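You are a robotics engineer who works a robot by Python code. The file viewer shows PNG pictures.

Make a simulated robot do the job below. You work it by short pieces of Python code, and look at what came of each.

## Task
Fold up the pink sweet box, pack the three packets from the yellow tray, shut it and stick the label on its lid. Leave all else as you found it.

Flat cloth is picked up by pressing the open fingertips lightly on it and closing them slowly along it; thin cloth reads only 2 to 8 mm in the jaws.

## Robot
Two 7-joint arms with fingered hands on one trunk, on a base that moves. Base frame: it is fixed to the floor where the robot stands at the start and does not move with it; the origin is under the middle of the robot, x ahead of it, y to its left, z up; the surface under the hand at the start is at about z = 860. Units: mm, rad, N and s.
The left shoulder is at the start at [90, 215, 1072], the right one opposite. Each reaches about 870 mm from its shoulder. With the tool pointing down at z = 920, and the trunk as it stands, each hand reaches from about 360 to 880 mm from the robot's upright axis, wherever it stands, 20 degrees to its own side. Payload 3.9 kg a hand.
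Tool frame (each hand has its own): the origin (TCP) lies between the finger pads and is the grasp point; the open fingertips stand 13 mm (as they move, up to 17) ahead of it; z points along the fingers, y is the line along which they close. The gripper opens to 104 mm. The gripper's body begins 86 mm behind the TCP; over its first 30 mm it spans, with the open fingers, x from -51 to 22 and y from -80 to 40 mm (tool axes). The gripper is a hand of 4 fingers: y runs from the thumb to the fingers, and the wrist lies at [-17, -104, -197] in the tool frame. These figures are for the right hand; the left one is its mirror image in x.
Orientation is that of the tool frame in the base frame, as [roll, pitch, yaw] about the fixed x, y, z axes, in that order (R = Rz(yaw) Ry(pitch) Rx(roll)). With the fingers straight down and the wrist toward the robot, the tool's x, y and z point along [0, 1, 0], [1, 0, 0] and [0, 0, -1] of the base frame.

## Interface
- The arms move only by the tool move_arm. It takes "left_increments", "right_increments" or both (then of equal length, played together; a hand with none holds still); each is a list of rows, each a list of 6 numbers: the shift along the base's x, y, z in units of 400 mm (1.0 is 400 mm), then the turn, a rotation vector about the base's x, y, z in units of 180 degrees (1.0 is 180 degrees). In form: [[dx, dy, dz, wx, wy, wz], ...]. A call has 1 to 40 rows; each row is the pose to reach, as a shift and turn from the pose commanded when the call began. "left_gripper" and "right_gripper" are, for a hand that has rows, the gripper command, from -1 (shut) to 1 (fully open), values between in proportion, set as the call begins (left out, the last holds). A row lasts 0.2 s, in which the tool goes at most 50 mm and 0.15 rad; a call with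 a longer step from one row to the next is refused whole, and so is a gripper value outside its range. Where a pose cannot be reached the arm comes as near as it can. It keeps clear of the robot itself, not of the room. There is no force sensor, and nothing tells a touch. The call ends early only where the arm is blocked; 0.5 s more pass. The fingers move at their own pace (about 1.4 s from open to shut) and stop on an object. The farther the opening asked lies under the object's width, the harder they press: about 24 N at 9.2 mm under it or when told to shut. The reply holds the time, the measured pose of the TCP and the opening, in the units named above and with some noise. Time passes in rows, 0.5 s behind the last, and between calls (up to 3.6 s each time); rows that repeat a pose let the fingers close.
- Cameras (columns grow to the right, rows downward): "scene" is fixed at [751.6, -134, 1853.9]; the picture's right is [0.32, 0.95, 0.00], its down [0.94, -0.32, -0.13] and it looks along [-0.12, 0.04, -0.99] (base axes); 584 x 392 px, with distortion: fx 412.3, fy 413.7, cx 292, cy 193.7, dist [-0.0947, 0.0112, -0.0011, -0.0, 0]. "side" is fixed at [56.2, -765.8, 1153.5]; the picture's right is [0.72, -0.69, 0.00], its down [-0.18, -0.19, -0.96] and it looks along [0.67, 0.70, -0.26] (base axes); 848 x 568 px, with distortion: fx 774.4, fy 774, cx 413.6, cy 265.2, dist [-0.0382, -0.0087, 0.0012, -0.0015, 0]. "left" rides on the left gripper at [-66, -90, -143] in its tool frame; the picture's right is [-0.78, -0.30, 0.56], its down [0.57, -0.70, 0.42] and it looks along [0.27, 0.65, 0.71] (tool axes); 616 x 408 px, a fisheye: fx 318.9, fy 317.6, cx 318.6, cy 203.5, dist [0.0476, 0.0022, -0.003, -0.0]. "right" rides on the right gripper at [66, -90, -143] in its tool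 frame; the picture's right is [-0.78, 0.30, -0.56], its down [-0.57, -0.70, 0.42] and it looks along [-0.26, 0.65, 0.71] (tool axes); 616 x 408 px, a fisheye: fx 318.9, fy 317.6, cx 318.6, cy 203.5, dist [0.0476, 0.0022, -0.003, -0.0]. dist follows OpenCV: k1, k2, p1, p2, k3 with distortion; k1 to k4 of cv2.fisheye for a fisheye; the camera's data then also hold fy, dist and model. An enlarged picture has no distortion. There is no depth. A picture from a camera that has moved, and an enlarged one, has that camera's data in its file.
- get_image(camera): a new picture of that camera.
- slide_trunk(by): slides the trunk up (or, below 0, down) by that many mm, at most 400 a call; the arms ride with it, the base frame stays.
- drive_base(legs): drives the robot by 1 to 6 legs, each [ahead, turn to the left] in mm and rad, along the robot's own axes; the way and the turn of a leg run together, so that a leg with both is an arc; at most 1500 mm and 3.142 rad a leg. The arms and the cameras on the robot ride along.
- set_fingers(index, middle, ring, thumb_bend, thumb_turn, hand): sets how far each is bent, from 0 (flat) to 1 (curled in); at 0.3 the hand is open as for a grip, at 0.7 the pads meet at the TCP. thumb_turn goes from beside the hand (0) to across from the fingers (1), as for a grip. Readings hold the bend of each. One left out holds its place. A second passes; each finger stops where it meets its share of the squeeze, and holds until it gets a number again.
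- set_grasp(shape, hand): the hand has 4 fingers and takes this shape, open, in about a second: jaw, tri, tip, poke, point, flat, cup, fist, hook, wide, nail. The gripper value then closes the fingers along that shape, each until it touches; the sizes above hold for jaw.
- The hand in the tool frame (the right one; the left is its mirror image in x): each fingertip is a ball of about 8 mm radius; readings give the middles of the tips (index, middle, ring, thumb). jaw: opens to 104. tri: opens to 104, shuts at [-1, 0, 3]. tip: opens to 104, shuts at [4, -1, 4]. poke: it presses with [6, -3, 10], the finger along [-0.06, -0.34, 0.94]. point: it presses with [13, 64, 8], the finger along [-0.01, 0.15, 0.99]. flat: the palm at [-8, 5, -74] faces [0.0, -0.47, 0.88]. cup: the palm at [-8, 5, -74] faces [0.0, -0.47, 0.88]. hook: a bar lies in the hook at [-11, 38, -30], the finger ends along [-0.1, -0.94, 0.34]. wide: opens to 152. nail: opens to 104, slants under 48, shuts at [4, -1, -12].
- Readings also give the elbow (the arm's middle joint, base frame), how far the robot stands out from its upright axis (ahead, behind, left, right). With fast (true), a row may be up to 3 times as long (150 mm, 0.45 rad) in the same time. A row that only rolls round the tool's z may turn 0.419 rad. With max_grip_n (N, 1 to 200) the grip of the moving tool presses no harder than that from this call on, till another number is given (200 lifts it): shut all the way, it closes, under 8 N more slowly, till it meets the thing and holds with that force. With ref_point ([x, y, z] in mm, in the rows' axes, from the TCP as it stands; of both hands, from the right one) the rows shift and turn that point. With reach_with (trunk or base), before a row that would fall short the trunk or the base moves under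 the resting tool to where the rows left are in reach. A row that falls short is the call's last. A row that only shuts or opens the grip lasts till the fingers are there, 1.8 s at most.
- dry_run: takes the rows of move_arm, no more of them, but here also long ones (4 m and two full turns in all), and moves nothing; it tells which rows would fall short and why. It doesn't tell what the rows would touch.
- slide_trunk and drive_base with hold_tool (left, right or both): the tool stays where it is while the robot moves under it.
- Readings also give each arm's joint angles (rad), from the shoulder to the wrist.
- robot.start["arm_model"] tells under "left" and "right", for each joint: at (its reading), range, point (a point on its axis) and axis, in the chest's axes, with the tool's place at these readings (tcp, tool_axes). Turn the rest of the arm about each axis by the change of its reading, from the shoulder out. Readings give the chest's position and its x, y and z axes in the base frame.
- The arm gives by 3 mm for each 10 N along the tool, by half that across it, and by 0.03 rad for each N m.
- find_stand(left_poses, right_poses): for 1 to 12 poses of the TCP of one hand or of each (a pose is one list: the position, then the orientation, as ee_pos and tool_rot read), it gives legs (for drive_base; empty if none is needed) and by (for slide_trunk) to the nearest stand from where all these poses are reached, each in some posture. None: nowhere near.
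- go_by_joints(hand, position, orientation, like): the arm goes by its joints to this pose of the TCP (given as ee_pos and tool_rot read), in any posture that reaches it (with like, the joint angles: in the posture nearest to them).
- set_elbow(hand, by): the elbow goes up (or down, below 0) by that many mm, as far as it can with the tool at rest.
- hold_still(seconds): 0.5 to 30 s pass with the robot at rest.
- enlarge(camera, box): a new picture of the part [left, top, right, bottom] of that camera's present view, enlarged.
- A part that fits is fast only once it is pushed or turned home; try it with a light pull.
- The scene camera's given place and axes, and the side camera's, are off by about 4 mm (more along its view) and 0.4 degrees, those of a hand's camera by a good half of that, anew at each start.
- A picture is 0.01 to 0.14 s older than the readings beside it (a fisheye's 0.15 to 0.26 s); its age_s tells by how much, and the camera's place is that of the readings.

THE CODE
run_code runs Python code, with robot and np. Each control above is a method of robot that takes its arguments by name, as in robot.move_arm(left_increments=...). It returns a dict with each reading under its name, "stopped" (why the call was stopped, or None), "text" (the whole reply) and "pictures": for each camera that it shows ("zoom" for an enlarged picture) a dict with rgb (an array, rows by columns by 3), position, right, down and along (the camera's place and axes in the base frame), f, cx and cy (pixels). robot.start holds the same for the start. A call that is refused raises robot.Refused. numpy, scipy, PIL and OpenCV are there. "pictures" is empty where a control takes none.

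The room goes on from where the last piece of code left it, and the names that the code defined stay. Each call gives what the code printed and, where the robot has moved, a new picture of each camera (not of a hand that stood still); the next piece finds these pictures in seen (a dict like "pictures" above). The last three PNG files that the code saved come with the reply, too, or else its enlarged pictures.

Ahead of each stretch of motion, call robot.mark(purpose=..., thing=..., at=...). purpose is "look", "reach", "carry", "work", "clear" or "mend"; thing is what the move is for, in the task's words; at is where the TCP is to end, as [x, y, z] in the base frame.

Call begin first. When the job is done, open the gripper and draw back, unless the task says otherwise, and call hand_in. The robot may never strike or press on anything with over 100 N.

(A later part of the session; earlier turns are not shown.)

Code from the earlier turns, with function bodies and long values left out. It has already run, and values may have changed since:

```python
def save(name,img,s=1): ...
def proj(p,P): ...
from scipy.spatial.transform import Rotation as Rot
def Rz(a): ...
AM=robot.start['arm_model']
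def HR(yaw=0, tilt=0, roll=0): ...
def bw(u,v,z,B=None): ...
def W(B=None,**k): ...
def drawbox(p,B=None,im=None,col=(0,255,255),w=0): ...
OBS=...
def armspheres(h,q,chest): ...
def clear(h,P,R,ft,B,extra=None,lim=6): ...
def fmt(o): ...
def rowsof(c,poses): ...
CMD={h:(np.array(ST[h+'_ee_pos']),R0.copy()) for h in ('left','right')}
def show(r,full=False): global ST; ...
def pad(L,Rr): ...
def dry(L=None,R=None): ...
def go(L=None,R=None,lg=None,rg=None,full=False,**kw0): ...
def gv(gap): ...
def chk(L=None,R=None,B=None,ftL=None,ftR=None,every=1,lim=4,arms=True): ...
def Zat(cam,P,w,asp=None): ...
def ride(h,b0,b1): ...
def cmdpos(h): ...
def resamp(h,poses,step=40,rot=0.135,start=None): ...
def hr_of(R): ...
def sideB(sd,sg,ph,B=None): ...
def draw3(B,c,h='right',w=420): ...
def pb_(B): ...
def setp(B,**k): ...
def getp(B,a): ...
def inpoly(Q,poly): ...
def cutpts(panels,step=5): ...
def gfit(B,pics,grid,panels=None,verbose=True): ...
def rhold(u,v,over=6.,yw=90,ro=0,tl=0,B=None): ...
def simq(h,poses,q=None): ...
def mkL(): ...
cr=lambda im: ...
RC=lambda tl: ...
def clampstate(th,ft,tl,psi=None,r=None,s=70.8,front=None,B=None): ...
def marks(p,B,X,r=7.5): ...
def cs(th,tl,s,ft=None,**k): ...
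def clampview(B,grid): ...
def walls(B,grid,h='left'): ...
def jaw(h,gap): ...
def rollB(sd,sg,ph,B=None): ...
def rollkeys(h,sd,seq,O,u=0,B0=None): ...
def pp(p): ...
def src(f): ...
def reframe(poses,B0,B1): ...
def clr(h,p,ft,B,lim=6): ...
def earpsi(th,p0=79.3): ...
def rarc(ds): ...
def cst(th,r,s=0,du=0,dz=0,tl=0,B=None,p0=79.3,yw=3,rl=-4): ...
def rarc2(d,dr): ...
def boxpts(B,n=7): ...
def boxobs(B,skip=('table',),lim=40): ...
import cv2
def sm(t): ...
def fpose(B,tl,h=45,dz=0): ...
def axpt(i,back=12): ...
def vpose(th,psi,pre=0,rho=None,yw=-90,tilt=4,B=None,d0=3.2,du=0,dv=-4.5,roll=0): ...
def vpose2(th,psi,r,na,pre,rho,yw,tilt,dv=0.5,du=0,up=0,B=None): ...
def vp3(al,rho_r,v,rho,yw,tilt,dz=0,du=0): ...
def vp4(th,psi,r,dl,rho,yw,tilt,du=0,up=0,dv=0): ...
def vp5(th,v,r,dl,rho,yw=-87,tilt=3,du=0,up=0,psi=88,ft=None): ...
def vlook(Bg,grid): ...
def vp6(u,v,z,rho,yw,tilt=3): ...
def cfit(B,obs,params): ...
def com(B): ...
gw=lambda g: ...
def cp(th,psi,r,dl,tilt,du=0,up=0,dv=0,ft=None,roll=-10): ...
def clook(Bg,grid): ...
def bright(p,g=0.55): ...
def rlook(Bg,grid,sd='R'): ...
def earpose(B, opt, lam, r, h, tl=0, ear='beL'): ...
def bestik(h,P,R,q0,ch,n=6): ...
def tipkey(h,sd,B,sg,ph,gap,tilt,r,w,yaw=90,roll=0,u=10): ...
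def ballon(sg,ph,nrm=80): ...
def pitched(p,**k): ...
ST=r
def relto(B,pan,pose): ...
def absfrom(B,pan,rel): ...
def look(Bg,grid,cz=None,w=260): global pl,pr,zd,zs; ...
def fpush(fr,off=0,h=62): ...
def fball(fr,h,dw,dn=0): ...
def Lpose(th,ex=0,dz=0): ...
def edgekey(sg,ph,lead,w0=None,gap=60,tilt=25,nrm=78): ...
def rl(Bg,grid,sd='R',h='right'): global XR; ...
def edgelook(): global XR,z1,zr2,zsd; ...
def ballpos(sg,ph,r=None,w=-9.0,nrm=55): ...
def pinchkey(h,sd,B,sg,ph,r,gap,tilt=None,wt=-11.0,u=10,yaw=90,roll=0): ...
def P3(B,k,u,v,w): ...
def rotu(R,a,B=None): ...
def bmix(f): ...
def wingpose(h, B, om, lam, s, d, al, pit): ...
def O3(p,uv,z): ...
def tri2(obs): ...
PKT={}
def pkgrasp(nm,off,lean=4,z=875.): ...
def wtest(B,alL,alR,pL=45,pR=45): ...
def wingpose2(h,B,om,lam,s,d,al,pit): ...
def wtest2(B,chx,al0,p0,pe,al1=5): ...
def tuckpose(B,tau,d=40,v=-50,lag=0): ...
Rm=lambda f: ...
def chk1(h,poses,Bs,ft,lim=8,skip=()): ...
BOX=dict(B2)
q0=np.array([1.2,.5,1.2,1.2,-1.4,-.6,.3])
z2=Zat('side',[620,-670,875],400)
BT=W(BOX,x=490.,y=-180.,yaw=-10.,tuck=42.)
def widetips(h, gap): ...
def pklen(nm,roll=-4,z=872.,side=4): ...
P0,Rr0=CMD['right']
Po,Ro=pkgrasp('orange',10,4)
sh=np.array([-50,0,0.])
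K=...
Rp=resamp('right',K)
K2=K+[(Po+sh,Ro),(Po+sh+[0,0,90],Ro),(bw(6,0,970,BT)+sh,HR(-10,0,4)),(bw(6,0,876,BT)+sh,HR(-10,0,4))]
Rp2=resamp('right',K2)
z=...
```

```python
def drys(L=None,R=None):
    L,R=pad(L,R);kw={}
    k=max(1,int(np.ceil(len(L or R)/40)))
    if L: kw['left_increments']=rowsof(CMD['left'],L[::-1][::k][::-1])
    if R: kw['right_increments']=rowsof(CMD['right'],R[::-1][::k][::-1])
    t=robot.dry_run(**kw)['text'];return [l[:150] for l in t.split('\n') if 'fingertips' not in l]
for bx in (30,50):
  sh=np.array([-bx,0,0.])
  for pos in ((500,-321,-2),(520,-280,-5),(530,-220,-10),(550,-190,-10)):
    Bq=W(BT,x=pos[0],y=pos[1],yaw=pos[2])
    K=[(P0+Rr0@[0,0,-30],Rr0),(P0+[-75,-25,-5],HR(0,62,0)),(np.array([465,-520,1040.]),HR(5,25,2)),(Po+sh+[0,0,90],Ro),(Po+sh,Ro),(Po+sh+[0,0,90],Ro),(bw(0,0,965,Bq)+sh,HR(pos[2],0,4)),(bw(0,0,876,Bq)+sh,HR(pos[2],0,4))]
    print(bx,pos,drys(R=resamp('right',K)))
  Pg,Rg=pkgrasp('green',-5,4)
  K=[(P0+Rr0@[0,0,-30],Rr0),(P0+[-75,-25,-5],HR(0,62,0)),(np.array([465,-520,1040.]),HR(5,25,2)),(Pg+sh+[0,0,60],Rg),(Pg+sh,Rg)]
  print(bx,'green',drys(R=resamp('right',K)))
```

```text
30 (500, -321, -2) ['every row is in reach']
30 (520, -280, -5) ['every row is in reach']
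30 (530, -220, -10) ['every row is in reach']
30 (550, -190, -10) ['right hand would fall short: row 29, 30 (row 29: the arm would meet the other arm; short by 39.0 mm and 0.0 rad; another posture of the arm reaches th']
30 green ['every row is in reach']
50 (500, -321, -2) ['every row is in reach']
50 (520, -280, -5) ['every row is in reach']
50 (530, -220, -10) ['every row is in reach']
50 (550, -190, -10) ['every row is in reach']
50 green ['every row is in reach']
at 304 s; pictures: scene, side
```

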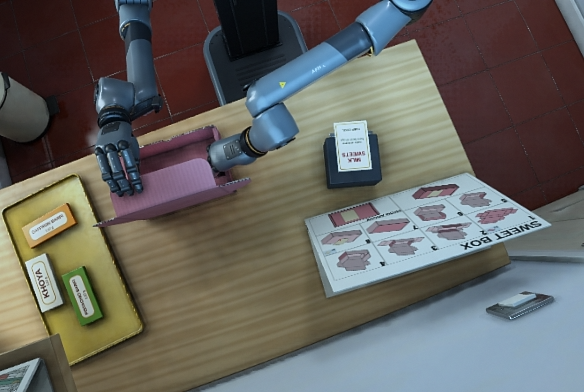

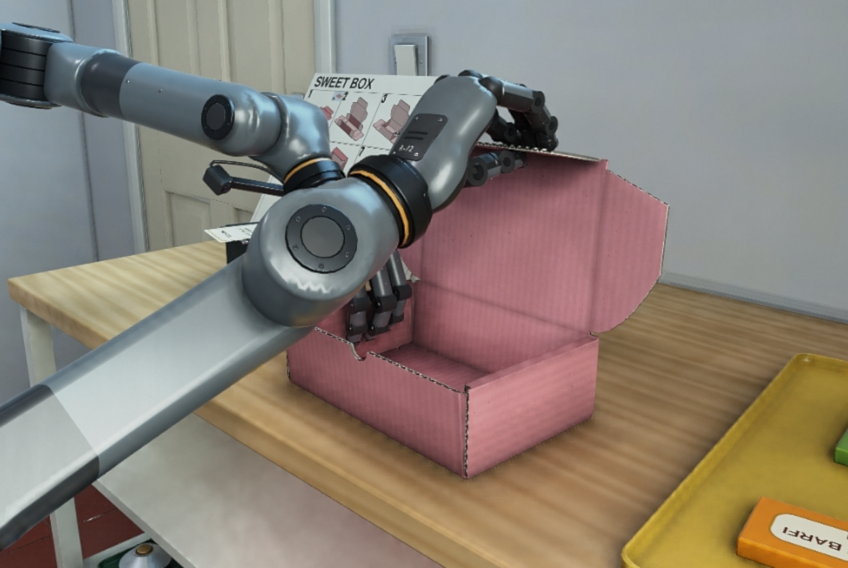

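```python
sh=np.array([-50,0,0.])
robot.mark(purpose='reach',thing='orange packet',at=(Po+[0,0,60]).tolist())
K=[(P0+Rr0@[0,0,-30],Rr0),(P0+[-75,-25,-5],HR(0,62,0)),(np.array([465,-520,1035.]),HR(5,25,2)),(Po+sh+[0,0,60],Ro)]
Rp=[(P0,Rr0)]*2+[(P0+Rr0@[0,0,-6],Rr0)]+resamp('right',K,start=(P0+Rr0@[0,0,-6],Rr0),step=45)
print(drys(R=Rp))
r=go(R=Rp,rg=gv(76),full=True)
B3=look(W(BOX,tuck=42),[{'x':(4,2),'y':(4,2),'yaw':(2,1)},{'back':(4,2),'lid':(8,2)},{'tuck':(20,4)}])
```

```text
['every row is in reach']
t 309.6 stopped None chest [-1.9, -0.8, 1174.1]
  left [ 502.8 -204.9  892. ] dev [ 1.1 -1.1  1. ] [-0.5 -0.2 -0.2] gap 10.7 q [ 1.4  0.4 -1.4  1.5  1.7 -0.7 -0.3]
     wide [0.66, 0.66, 0.65, 0.68, 1.0] [[-8.1, 14.0, 3.7], [10.8, 13.9, 2.9], [30.3, 14.7, -0.9], [-0.1, -6.1, 1.7]] [374.1, 235.0, 1144.3]
  right [ 457.3 -658.8  935.9] dev [-1.8  0.6  0.9] [ 0.1 -0.1  0.3] gap 77.1 q [-0.2  1.7 -0.3  1.  -0.6  0.9  2. ]
     jaw [0.41, 0.41, 0.4, 0.4, 0.99] [[10.8, 44.9, 3.8], [-11.0, 45.7, 4.0], [-34.3, 46.3, -0.4], [0.0, -47.7, 3.5]] [80.5, -509.9, 1192.8]
  TXT ["right joints allow a turn about the tool's z of: [0.524, -0.698]"]
gfit {'x': 499.8, 'y': -321.5, 'yaw': -1.7, 'back': 89.3, 'lid': -7.2, 'tuck': 41.5} 850
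at 310 s; pictures: scene, right, side, a.png, b.png, c.png
```

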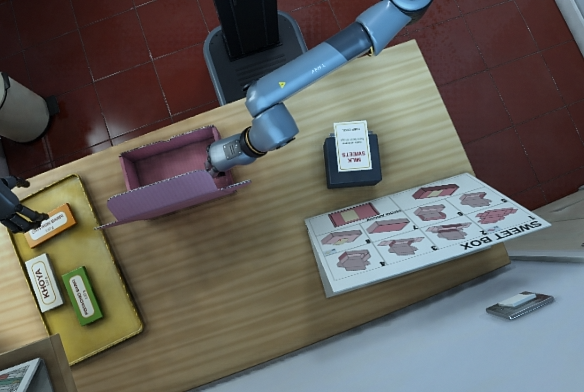

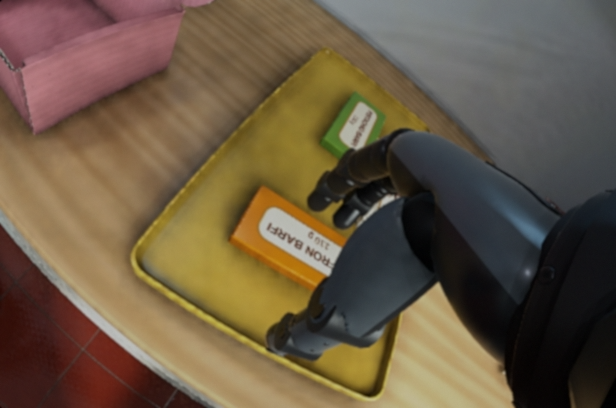

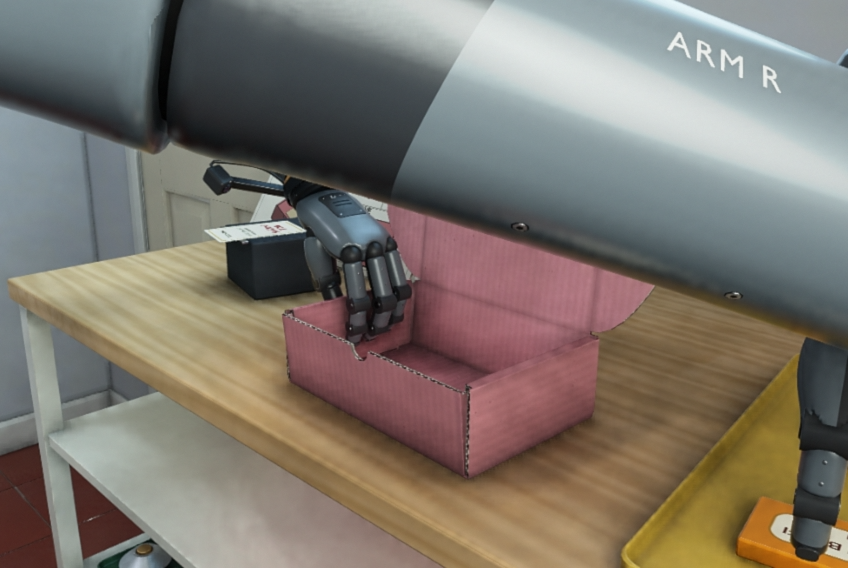

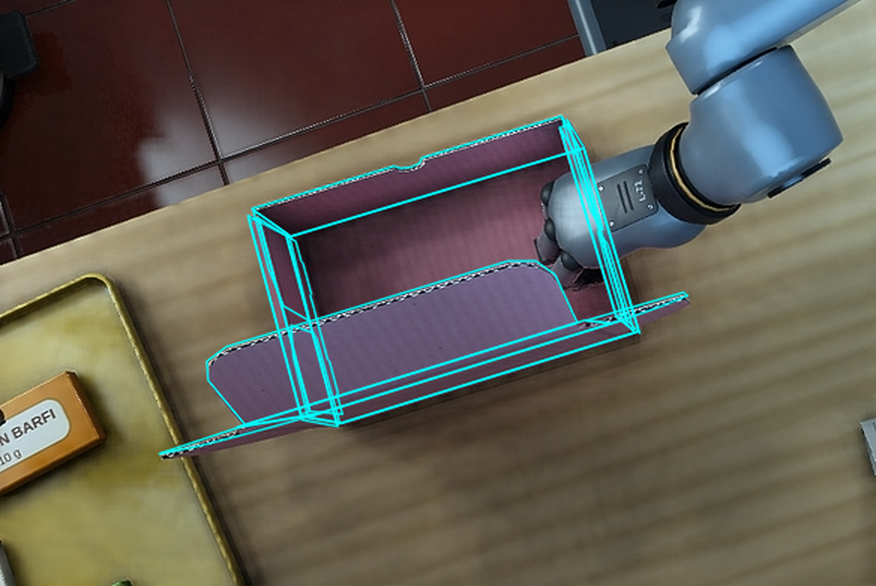

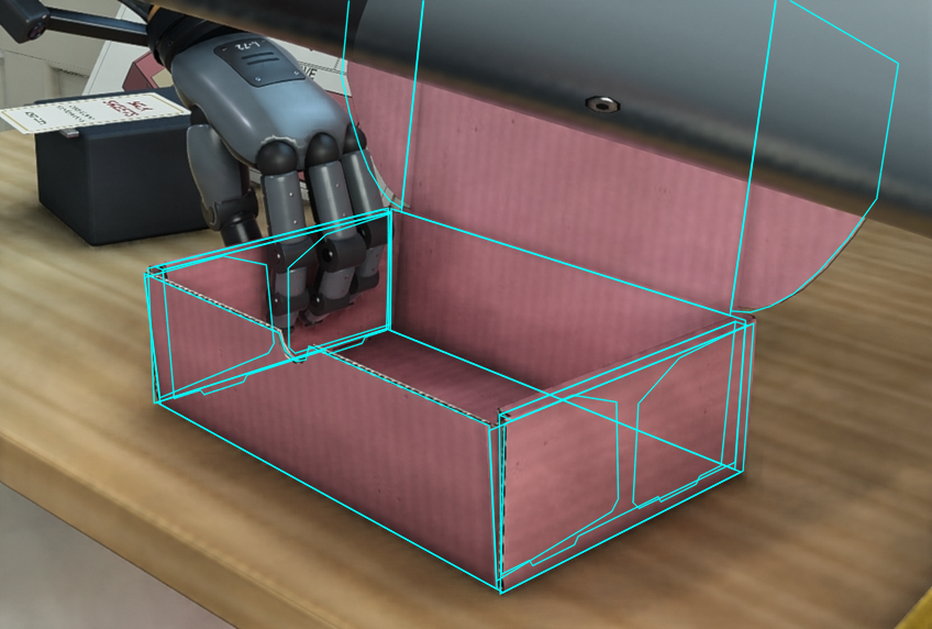

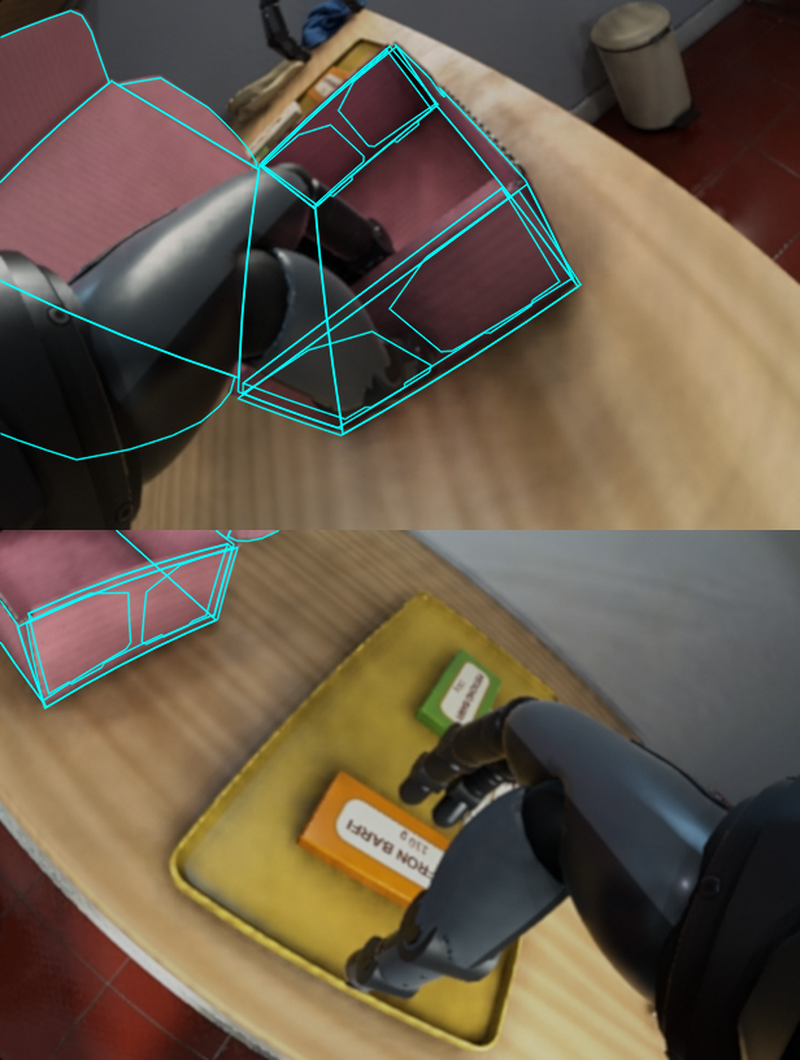

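```python
BOX=W(B3,back=87,lid=-4)
b0=np.array(ST['robot x, y, heading'] if 'robot x, y, heading' in ST else ST[[k for k in ST if k.startswith('robot')][0]])
RK=[k for k in ST if k.startswith('robot')][0]
r=robot.drive_base(legs=[[50,0]],hold_tool='left')
b1=np.array(r[RK]); ST=r
ride('right',b0,b1); show(r,True); print(b0,b1)
print(cmdpos('left')-CMD['left'][0], cmdpos('right')-CMD['right'][0])
def drawpk(p,im=None,PK=None,h=12.5):
    im=np.ascontiguousarray(p['rgb'].copy() if im is None else im)
    for nm,(c,a) in (PK or PKT).items():
        Rr=Rz(np.radians(a)); C=np.array([[64,28],[64,-28],[-64,-28],[-64,28],[64,28]])
        for z in (c[2]-0.5,c[2]-0.5-h):
            pts=np.vstack([np.linspace(C[i],C[i+1],8) for i in range(4)])
            X=np.c_[pts,np.zeros(len(pts))]@Rr.T+[c[0],c[1],z]
            if (((X-p['position'])@p['along'])<5).any(): continue
            cv2.polylines(im,[(proj(p,X)*16).astype(np.int32)],False,(0,255,255),1,cv2.LINE_AA,4)
    return im
z=Zat('right',PKT['orange'][0],330); save('a.png',drawpk(z),1.3)
z2=Zat('side',bw(20,108,870),160); save('b.png',bright(z2)['rgb'],1.1)
```

```text
t 311.8 stopped None chest [50.2, -0.7, 1174.5]
  left [ 503.5 -205.   892. ] dev [ 1.8 -1.2  1. ] [-0.6 -0.  -0.2] gap 10.7 q [ 1.4  0.5 -1.5  1.7  1.5 -0.6 -0.1]
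     wide [0.66, 0.66, 0.65, 0.68, 1.0] [[-8.1, 14.0, 3.7], [10.8, 13.9, 2.9], [31.0, 15.2, -1.1], [-0.1, -6.1, 1.7]] [427.4, 249.6, 1152.4]
  right [ 508.7 -659.1  935.5] dev [-2.3 -4.3  0.5] [ 0.1 -0.1  0.1] gap 77.1 q [-0.2  1.7 -0.3  1.  -0.6  0.9  2. ]
     jaw [0.41, 0.41, 0.4, 0.4, 0.99] [[10.8, 44.9, 3.8], [-11.0, 45.7, 4.0], [-34.3, 46.3, -0.4], [0.0, -47.7, 3.5]] [132.3, -513.0, 1199.6]
[ 1.3  0.2 -0. ] [50.6  3.   0. ]
[ 0.7 -1.1  2.8] [-2.7 -4.4  0.3]
at 312 s; pictures: scene, right, side, a.png, b.png
```

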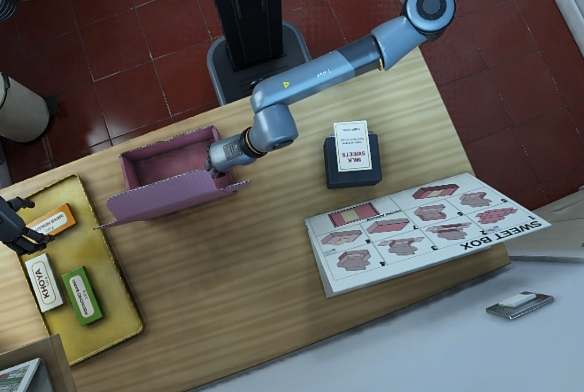

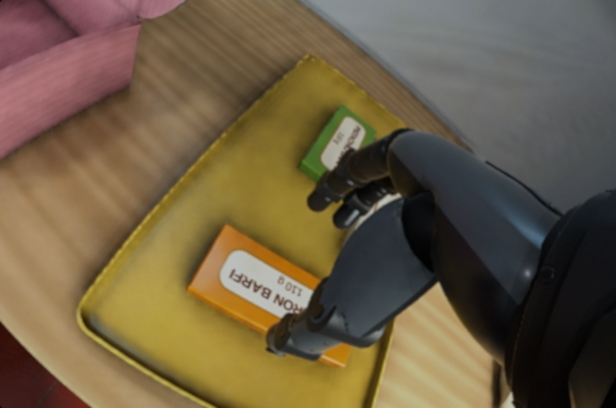

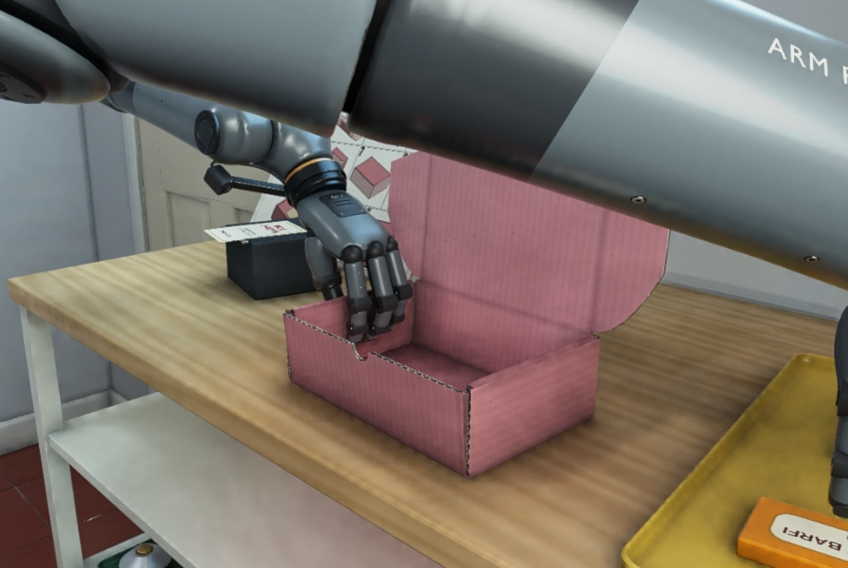

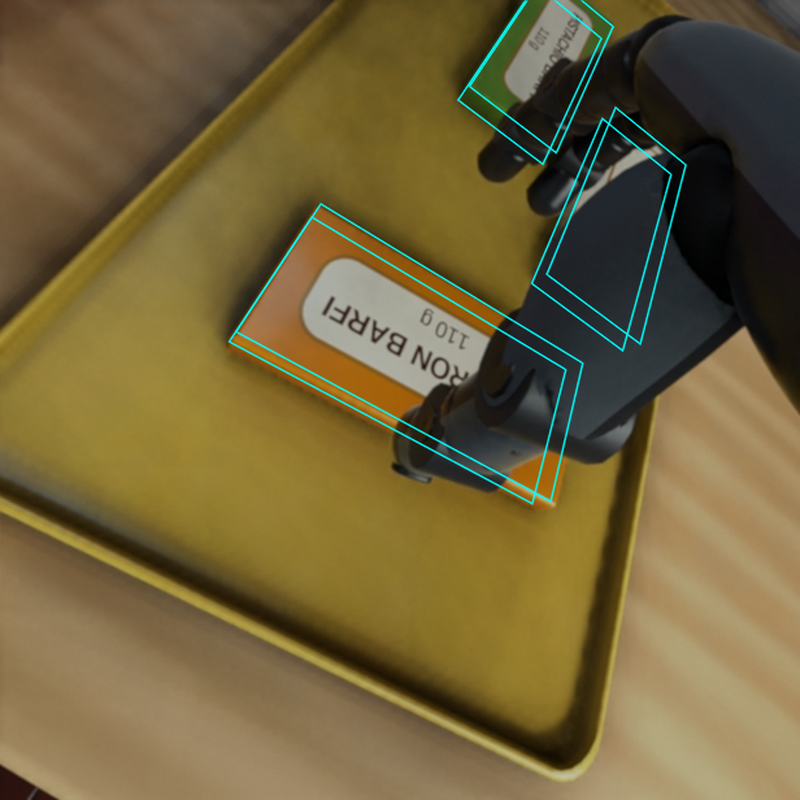

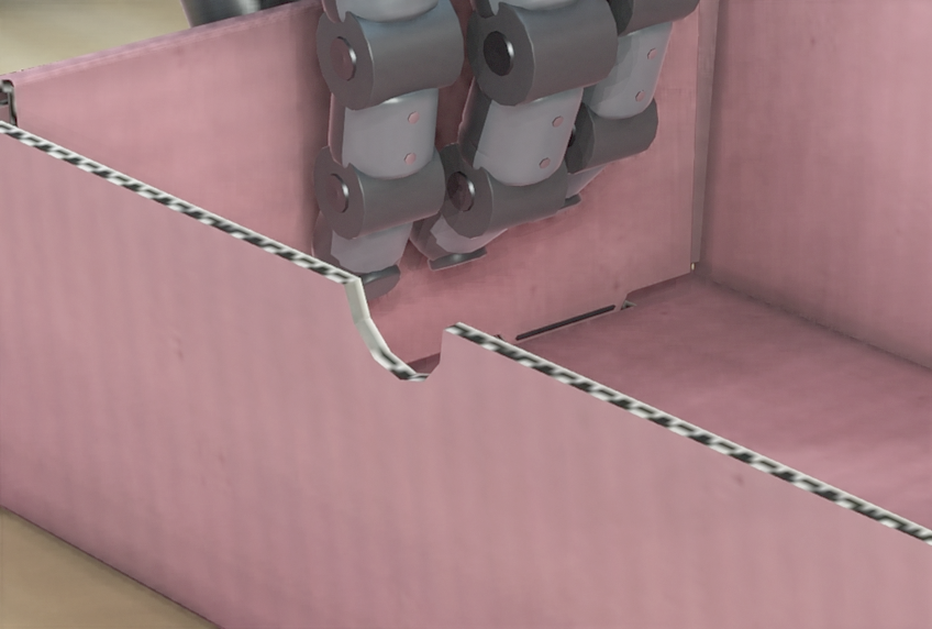

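```python
CMD['right']=(cmdpos('right'),CMD['right'][1])
pl_=cmdpos('left'); pl_[2]=min(pl_[2],892.3); CMD['left']=(pl_,CMD['left'][1])
Po,Ro=pkgrasp('orange',10,4,876.); Po=Po+Ro@[0,-1.,0]
robot.mark(purpose='reach',thing='orange packet',at=Po.tolist())
go(R=[(Po+[0,0,32],Ro),(Po+[0,0,10],Ro),(Po,Ro)],full=True)
r=go(R=[(Po,Ro)],rg=-1,max_grip_n=14,full=True)
z=Zat('right',Po,260); save('a.png',bright(z,0.7)['rgb'],1.2)
```

```text
t 312.9 stopped None chest [50.0, -0.2, 1174.6]
  left [ 503.1 -204.8  892.2] dev [ 0.7  0.1 -0.1] [-0.6 -0.  -0.2] gap 10.6 q [ 1.4  0.5 -1.5  1.7  1.5 -0.6 -0.1]
     wide [0.66, 0.66, 0.65, 0.68, 1.0] [[-8.1, 14.0, 3.7], [10.8, 13.9, 2.9], [30.9, 14.4, -0.9], [-0.1, -6.1, 1.7]] [427.4, 249.6, 1152.4]
  right [ 508.4 -660.6  877.3] dev [ 0.3 -1.   1.3] [-0.1 -0.3  0.3] gap 76.6 q [-0.1  1.6 -0.4  1.  -0.6  0.9  2. ]
     jaw [0.41, 0.41, 0.4, 0.4, 0.99] [[10.8, 44.9, 3.8], [-11.0, 45.7, 4.0], [-34.3, 46.3, -0.4], [0.0, -47.7, 3.5]] [140.6, -511.7, 1155.2]
  TXT ["right joints allow a turn about the tool's z of: [0.698, -0.524]"]
t 314.4 stopped None chest [50.3, -0.3, 1174.5]
  left [ 503.4 -204.8  892.4] dev [1.  0.1 0.1] [-0.6 -0.  -0.2] gap 10.1 q [ 1.4  0.5 -1.5  1.7  1.5 -0.6 -0.1]
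     wide [0.66, 0.66, 0.65, 0.68, 1.0] [[-7.8, 13.8, 3.8], [10.8, 13.9, 2.9], [31.1, 15.6, -0.8], [-0.1, -6.1, 1.7]] [427.4, 249.6, 1152.4]
  right [ 509.5 -659.5  876.6] dev [1.4 0.1 0.6] [-0.  -0.4  0.3] gap 56.7 q [-0.1  1.6 -0.4  1.  -0.6  0.9  2. ]
     jaw [0.5, 0.51, 0.5, 0.46, 0.99] [[9.6, 34.4, 4.7], [-10.3, 33.3, 4.7], [-31.6, 34.0, 0.1], [-0.4, -40.0, 2.8]] [135.2, -512.1, 1156.8]
  TXT ["right joints allow a turn about the tool's z of: [0.698, -0.524]"]
at 314 s; pictures: scene, right, side, a.png
```

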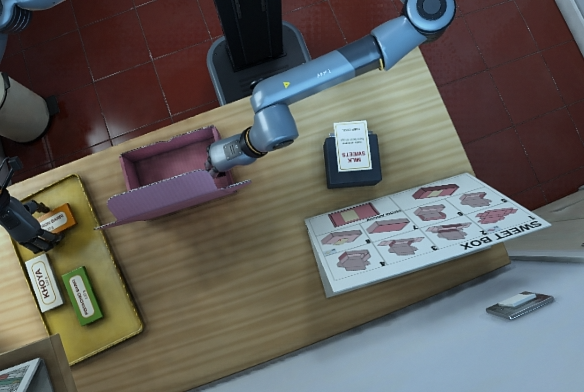

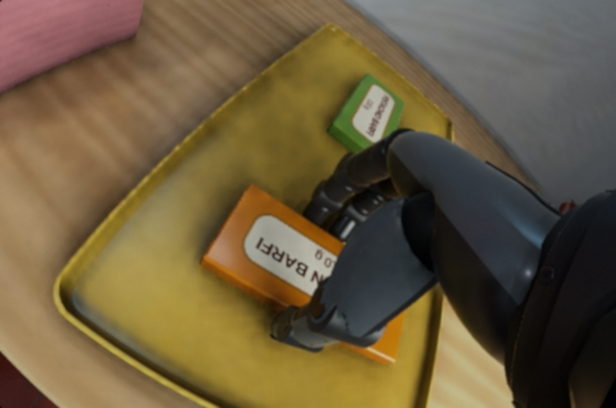

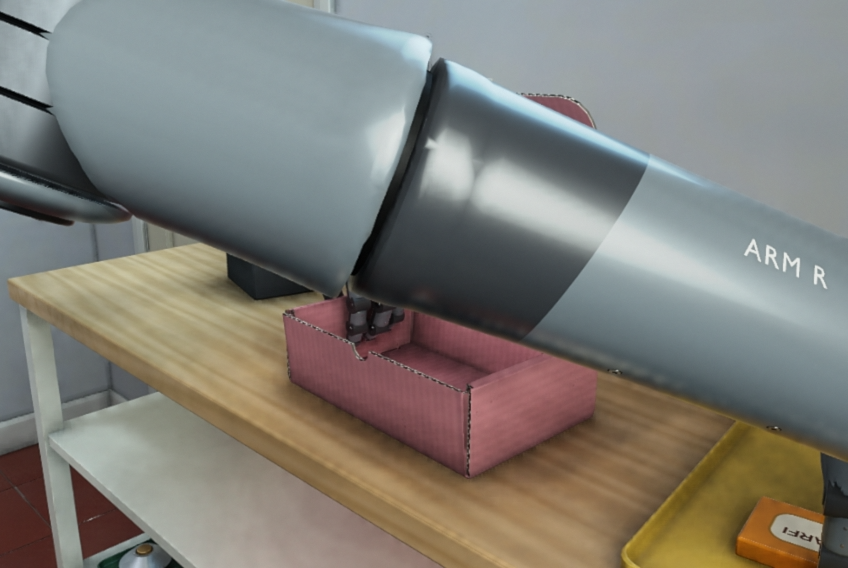

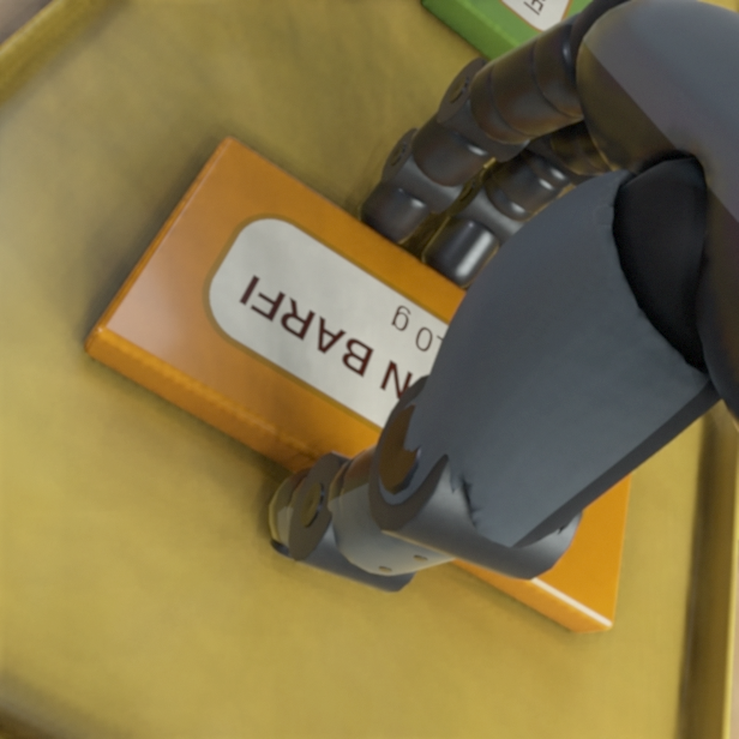

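```python
Rb=HR(BOX['yaw'],0,4)
def topile(Pp,Rp_,lev,v=0,u=4):
    zf=876.3+lev*12.7
    return [(Pp+[0,0,12],Rp_),(Pp+[-4,10,45],Rp_),(bw(-12,-205,965),Rot.from_rotvec(Rot.from_matrix(Rb@Rp_.T).as_rotvec()*0.75).as_matrix()@Rp_),(bw(-8,v-45,968),Rb),(bw(u-4,v-8,950),Rb),(bw(u,v,zf+30),Rb)],(bw(u,v,zf),Rb)
K,PF=topile(Po,Ro,0)
Rp=[K[0]]+resamp('right',K[1:],start=K[0],step=42)
print(drys(R=Rp+[PF]))
chk(R=Rp+[PF],B=BOX,lim=10)
```

```text
['every row is in reach']
0  |L thumbtip/sideL:-4 middletip/inL:-2 indextip/inL:-2 ringtip/inL:-0 thumb/sideL:0 index/inL:1 thumbtip/feL:1 thumbtip/beL:1 middletip/beL:2 indextip/feL:2 middle/inL:2 thumbtip/inL:3 ringtip/beL:3 ring/inL:3 index/feL:4 thumb/feL:4 thumb/beL:5 middletip/sideL:5 indextip/sideL:5 middle/beL:6 ringtip/sideL:6 ring/beL:6 thumb/inL:7 index/sideL:7 middle/sideL:9 indextip/beL:9 index/rimL:9 ring/sideL:10 |R middletip/tray:-6 indextip/tray:-5 thumbtip/tray:-4 ringtip/tray:-3 middle/tray:-1 index/tray:0 middletip/orange:1 ring/tray:2 thumb/tray:2 indextip/orange:2 ringtip/orange:4 middle/orange:6 index/orange:8 thumbtip/orange:8 ring/orange:9 
1  |L thumbtip/sideL:-4 middletip/inL:-2 indextip/inL:-2 ringtip/inL:-0 thumb/sideL:0 index/inL:1 thumbtip/feL:1 thumbtip/beL:1 middletip/beL:2 indextip/feL:2 middle/inL:2 thumbtip/inL:3 ringtip/beL:3 ring/inL:3 index/feL:4 thumb/feL:4 thumb/beL:5 middletip/sideL:5 indextip/sideL:5 middle/beL:6 ringtip/sideL:6 ring/beL:6 thumb/inL:7 index/sideL:7 middle/sideL:9 indextip/beL:9 index/rimL:9 ring/sideL:10 |R  
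2  |L thumbtip/sideL:-4 middletip/inL:-2 indextip/inL:-2 ringtip/inL:-0 thumb/sideL:0 index/inL:1 thumbtip/feL:1 thumbtip/beL:1 middletip/beL:2 indextip/feL:2 middle/inL:2 thumbtip/inL:3 ringtip/beL:3 ring/inL:3 index/feL:4 thumb/feL:4 thumb/beL:5 middletip/sideL:5 indextip/sideL:5 middle/beL:6 ringtip/sideL:6 ring/beL:6 thumb/inL:7 index/sideL:7 middle/sideL:9 indextip/beL:9 index/rimL:9 ring/sideL:10 |R  
3  |L thumbtip/sideL:-4 middletip/inL:-2 indextip/inL:-2 ringtip/inL:-0 thumb/sideL:0 index/inL:1 thumbtip/feL:1 thumbtip/beL:1 middletip/beL:2 indextip/feL:2 middle/inL:2 thumbtip/inL:3 ringtip/beL:3 ring/inL:3 index/feL:4 thumb/feL:4 thumb/beL:5 middletip/sideL:5 indextip/sideL:5 middle/beL:6 ringtip/sideL:6 ring/beL:6 thumb/inL:7 index/sideL:7 middle/sideL:9 indextip/beL:9 index/rimL:9 ring/sideL:10 |R  
4  |L thumbtip/sideL:-4 middletip/inL:-2 indextip/inL:-2 ringtip/inL:-0 thumb/sideL:0 index/inL:1 thumbtip/feL:1 thumbtip/beL:1 middletip/beL:2 indextip/feL:2 middle/inL:2 thumbtip/inL:3 ringtip/beL:3 ring/inL:3 index/feL:4 thumb/feL:4 thumb/beL:5 middletip/sideL:5 indextip/sideL:5 middle/beL:6 ringtip/sideL:6 ring/beL:6 thumb/inL:7 index/sideL:7 middle/sideL:9 indextip/beL:9 index/rimL:9 ring/sideL:10 |R  
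5  |L thumbtip/sideL:-4 middletip/inL:-2 indextip/inL:-2 ringtip/inL:-0 thumb/sideL:0 index/inL:1 thumbtip/feL:1 thumbtip/beL:1 middletip/beL:2 indextip/feL:2 middle/inL:2 thumbtip/inL:3 ringtip/beL:3 ring/inL:3 index/feL:4 thumb/feL:4 thumb/beL:5 middletip/sideL:5 indextip/sideL:5 middle/beL:6 ringtip/sideL:6 ring/beL:6 thumb/inL:7 index/sideL:7 middle/sideL:9 indextip/beL:9 index/rimL:9 ring/sideL:10 |R  
6  |L thumbtip/sideL:-4 middletip/inL:-2 indextip/inL:-2 ringtip/inL:-0 thumb/sideL:0 index/inL:1 thumbtip/feL:1 thumbtip/beL:1 middletip/beL:2 indextip/feL:2 middle/inL:2 thumbtip/inL:3 ringtip/beL:3 ring/inL:3 index/feL:4 thumb/feL:4 thumb/beL:5 middletip/sideL:5 indextip/sideL:5 middle/beL:6 ringtip/sideL:6 ring/beL:6 thumb/inL:7 index/sideL:7 middle/sideL:9 indextip/beL:9 index/rimL:9 ring/sideL:10 |R IK!7,0.04  
7  |L thumbtip/sideL:-4 middletip/inL:-2 indextip/inL:-2 ringtip/inL:-0 thumb/sideL:0 index/inL:1 thumbtip/feL:1 thumbtip/beL:1 middletip/beL:2 indextip/feL:2 middle/inL:2 thumbtip/inL:3 ringtip/beL:3 ring/inL:3 index/feL:4 thumb/feL:4 thumb/beL:5 middletip/sideL:5 indextip/sideL:5 middle/beL:6 ringtip/sideL:6 ring/beL:6 thumb/inL:7 index/sideL:7 middle/sideL:9 indextip/beL:9 index/rimL:9 ring/sideL:10 |R IK!19,0.11  
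8  |L thumbtip/sideL:-4 middletip/inL:-2 indextip/inL:-2 ringtip/inL:-0 thumb/sideL:0 index/inL:1 thumbtip/feL:1 thumbtip/beL:1 middletip/beL:2 indextip/feL:2 middle/inL:2 thumbtip/inL:3 ringtip/beL:3 ring/inL:3 index/feL:4 thumb/feL:4 thumb/beL:5 middletip/sideL:5 indextip/sideL:5 middle/beL:6 ringtip/sideL:6 ring/beL:6 thumb/inL:7 index/sideL:7 middle/sideL:9 indextip/beL:9 index/rimL:9 ring/sideL:10 |R IK!29,0.17  
9  |L thumbtip/sideL:-4 middletip/inL:-2 indextip/inL:-2 ringtip/inL:-0 thumb/sideL:0 index/inL:1 thumbtip/feL:1 thumbtip/beL:1 middletip/beL:2 indextip/feL:2 middle/inL:2 thumbtip/inL:3 ringtip/beL:3 ring/inL:3 index/feL:4 thumb/feL:4 thumb/beL:5 middletip/sideL:5 indextip/sideL:5 middle/beL:6 ringtip/sideL:6 ring/beL:6 thumb/inL:7 index/sideL:7 middle/sideL:9 indextip/beL:9 index/rimL:9 ring/sideL:10 |R IK!35,0.21  
10  |L thumbtip/sideL:-4 middletip/inL:-2 indextip/inL:-2 ringtip/inL:-0 thumb/sideL:0 index/inL:1 thumbtip/feL:1 thumbtip/beL:1 middletip/beL:2 indextip/feL:2 middle/inL:2 thumbtip/inL:3 ringtip/beL:3 ring/inL:3 index/feL:4 thumb/feL:4 thumb/beL:5 middletip/sideL:5 indextip/sideL:5 middle/beL:6 ringtip/sideL:6 ring/beL:6 thumb/inL:7 index/sideL:7 middle/sideL:9 indextip/beL:9 index/rimL:9 ring/sideL:10 |R IK!33,0.18  
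11  |L thumbtip/sideL:-4 middletip/inL:-2 indextip/inL:-2 ringtip/inL:-0 thumb/sideL:0 index/inL:1 thumbtip/feL:1 thumbtip/beL:1 middletip/beL:2 indextip/feL:2 middle/inL:2 thumbtip/inL:3 ringtip/beL:3 ring/inL:3 index/feL:4 thumb/feL:4 thumb/beL:5 middletip/sideL:5 indextip/sideL:5 middle/beL:6 ringtip/sideL:6 ring/beL:6 thumb/inL:7 index/sideL:7 middle/sideL:9 indextip/beL:9 index/rimL:9 ring/sideL:10 |R middletip/base:0 indextip/base:2 thumbtip/base:2 middletip/table:3 ringtip/base:3 indextip/table:5 middle/base:5 thumbtip/table:5 ringtip/table:6 index/base:7 middle/table:8 ring/base:8 thumb/base:8 index/table:10 
q end [ 1.4  0.5 -1.5  1.7  1.5 -0.6 -0.1] [-0.6  2.5 -0.2  2.1 -0.6 -0.2  3. ]
at 314 s; pictures: scene, side
```

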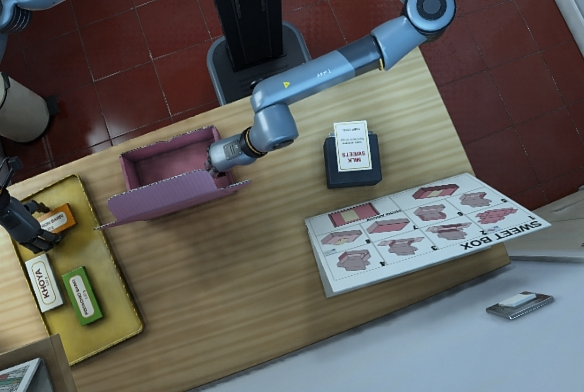

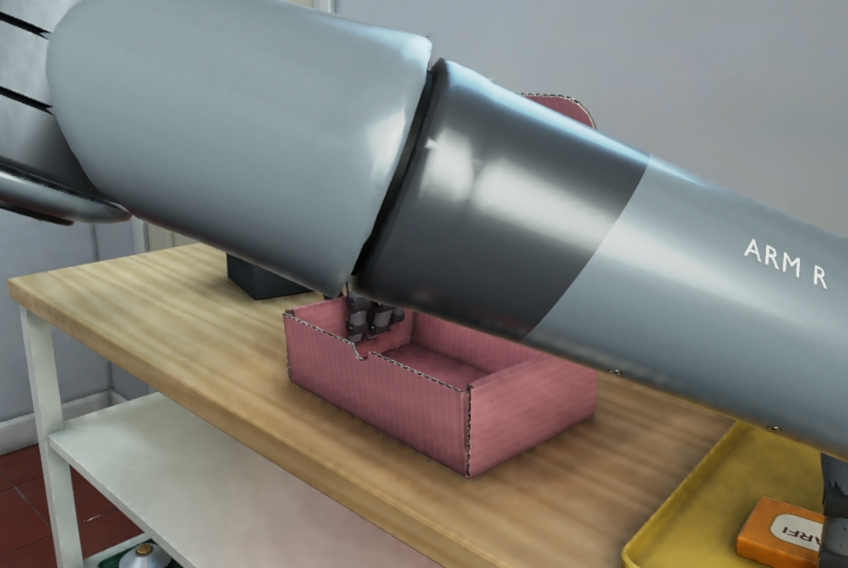

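```python
robot.mark(purpose='carry',thing='orange packet',at=PF[0].tolist())
r=go(R=Rp,full=True)
z=Zat('right',PF[0]+[0,0,20],360); z2=Zat('side',bw(0,0,900),420)
save('a.png',drawbox(bright(z,0.7),BOX),1.2); save('b.png',z2['rgb'],1.2)
```

```text
t 318.2 stopped None chest [48.8, 0.4, 1174.1]
  left [ 503.5 -204.8  892.2] dev [ 1.1  0.1 -0.1] [-0.6 -0.  -0.2] gap 10.3 q [ 1.4  0.5 -1.5  1.7  1.5 -0.6 -0.1]
     wide [0.66, 0.66, 0.66, 0.68, 1.0] [[-7.8, 14.0, 3.7], [10.8, 13.9, 2.9], [31.6, 14.5, -1.0], [-0.1, -6.1, 1.7]] [427.4, 249.6, 1152.4]
  right [ 505.  -321.1  907.1] dev [1.2 0.5 0.8] [ 0.1 -0.2  0.1] gap 50.8 q [-0.3  2.3 -0.4  2.3  0.2 -0.3  2.1]
     jaw [0.52, 0.52, 0.52, 0.5, 1.0] [[10.1, 31.9, 4.0], [-10.2, 32.0, 3.7], [-32.0, 32.6, 0.4], [-0.1, -37.0, 3.0]] [170.4, -450.3, 1347.3]
  TXT ["right joints allow a turn about the tool's z of: [1.92, -2.094]"]
at 318 s; pictures: scene, right, side, a.png, b.png
```

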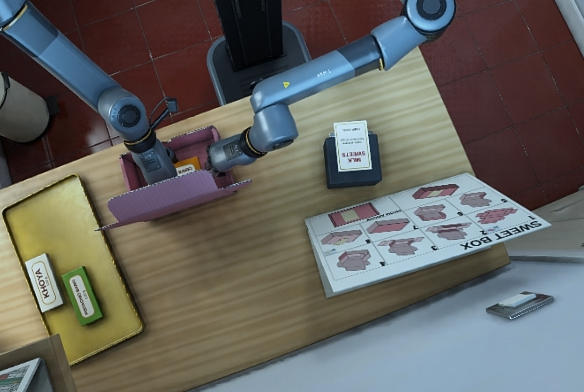

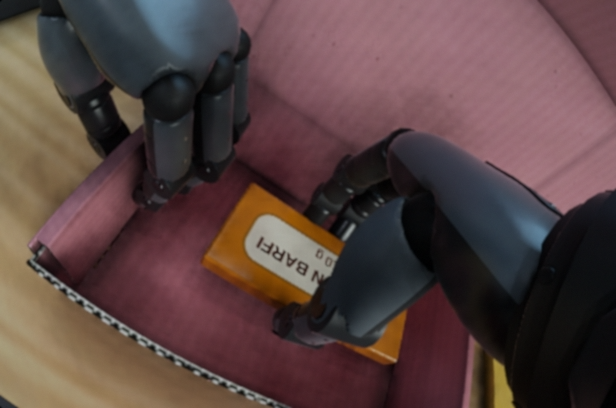

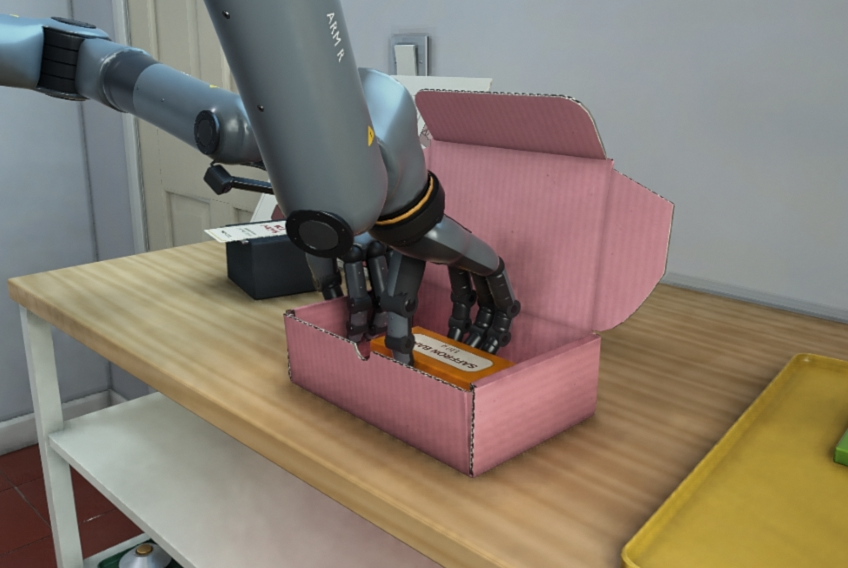

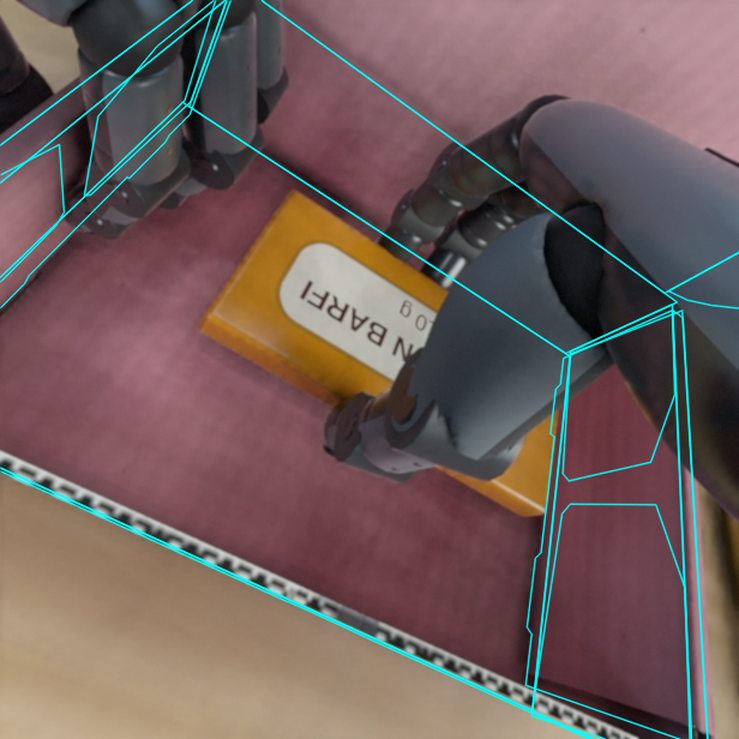

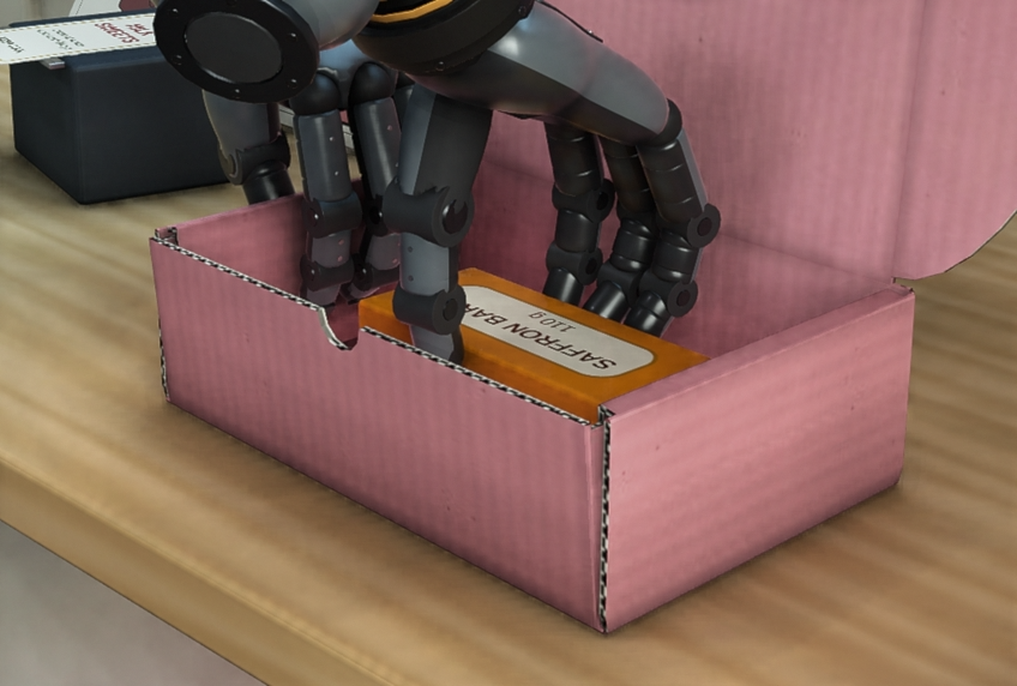

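```python
r=go(R=[(PF[0]+[0,0,10],Rb),PF],full=True)
Pg,Rg=pkgrasp('green',4,4,876.); Pg=Pg+Rg@[0,-3.8,0]
print(Pg,hr_of(Rg))
Ps=PF[0]
K=[(Ps+[-4,0,45],Rb),(bw(-6,-25,962),Rb),(bw(-5,-150,968),HR(-18,0,4)),(np.array([570,-570,955.]),HR(-52,0,4)),(Pg+[-25,3,48],HR(-80,0,4)),(Pg+[0,0,30],Rg)]
Rp=[PF]*3+[(Ps+[0,0,14],Rb)]+resamp('right',K,start=(Ps+[0,0,14],Rb),step=46)
print(len(Rp),drys(R=Rp+[(Pg,Rg)]))
chk1('right',Rp,BOX,jaw('right',70),lim=12,skip=('orange',))
```

```text
t 319.8 stopped None chest [50.3, -1.1, 1175.2]
  left [ 503.3 -205.8  892.6] dev [ 0.9 -0.9  0.3] [-0.6 -0.  -0.2] gap 10.4 q [ 1.4  0.5 -1.5  1.7  1.5 -0.6 -0.1]
     wide [0.66, 0.66, 0.65, 0.68, 1.0] [[-7.8, 14.0, 3.7], [10.8, 13.9, 2.9], [31.6, 14.5, -1.0], [-0.1, -6.1, 1.7]] [427.4, 249.6, 1152.4]
  right [ 503.5 -320.   876.9] dev [-0.3  1.6  0.6] [ 0.1 -0.1  0.1] gap 50.8 q [-0.6  2.2 -0.2  2.3  0.1 -0.3  2. ]
     jaw [0.52, 0.52, 0.52, 0.5, 1.0] [[10.1, 31.9, 4.0], [-10.2, 32.0, 3.7], [-32.0, 32.6, 0.4], [-0.1, -37.0, 3.0]] [176.9, -467.8, 1312.4]
  TXT ["right joints allow a turn about the tool's z of: [1.571, -1.745]"]
[ 701.7 -631.4  876. ] [-85.  -0.   4.]
18 ['right hand would fall short: row 17, 18, 19 (row 17: joint 1, 2 at its end (1 is at the shoulder); short by 30.0 mm and 0.122 rad; another posture of ']
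0 [ 504. -322.  876.]  middletip/base:1 thumbtip/base:2 ringtip/base:2 indextip/base:3 middletip/table:4 thumbtip/table:5 ringtip/table:5 indextip/table:6 middle/base:6 middle/back:7 ring/base:7 index/base:8 thumb/base:9 middle/table:9 ring/table:10 index/table:11 thumb/table:12 
1 [ 504. -322.  876.]  middletip/base:1 thumbtip/base:2 ringtip/base:2 indextip/base:3 middletip/table:4 thumbtip/table:5 ringtip/table:5 indextip/table:6 middle/base:6 middle/back:7 ring/base:7 index/base:8 thumb/base:9 middle/table:9 ring/table:10 index/table:11 thumb/table:12 
2 [ 504. -322.  876.]  middletip/base:1 thumbtip/base:2 ringtip/base:2 indextip/base:3 middletip/table:4 thumbtip/table:5 ringtip/table:5 indextip/table:6 middle/base:6 middle/back:7 ring/base:7 index/base:8 thumb/base:9 middle/table:9 ring/table:10 index/table:11 thumb/table:12 
3 [ 504. -322.  890.]  middle/back:8 middle/lid:8 
4 [ 498. -328.  931.]   
5 [ 493. -353.  962.]   
6 [ 492. -396.  964.]   
7 [ 491. -439.  966.]   
8 [ 495. -477.  967.]   
9 [ 512. -498.  965.]   
10 [ 529. -519.  962.]   
11 [ 546. -540.  959.]   
12 [ 563. -561.  956.]   
13 [ 586. -579.  950.]   
14 [ 614. -594.  942.]   
15 [ 641. -609.  934.] IK!4,0.01  
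16 [ 669. -624.  926.] IK!36,0.06  
17 [ 702. -631.  906.] IK!73,0.11  
q [-1.1  2.5  0.4  1.4  1.6 -0.7  2. ]
at 320 s; pictures: scene, right, side
```

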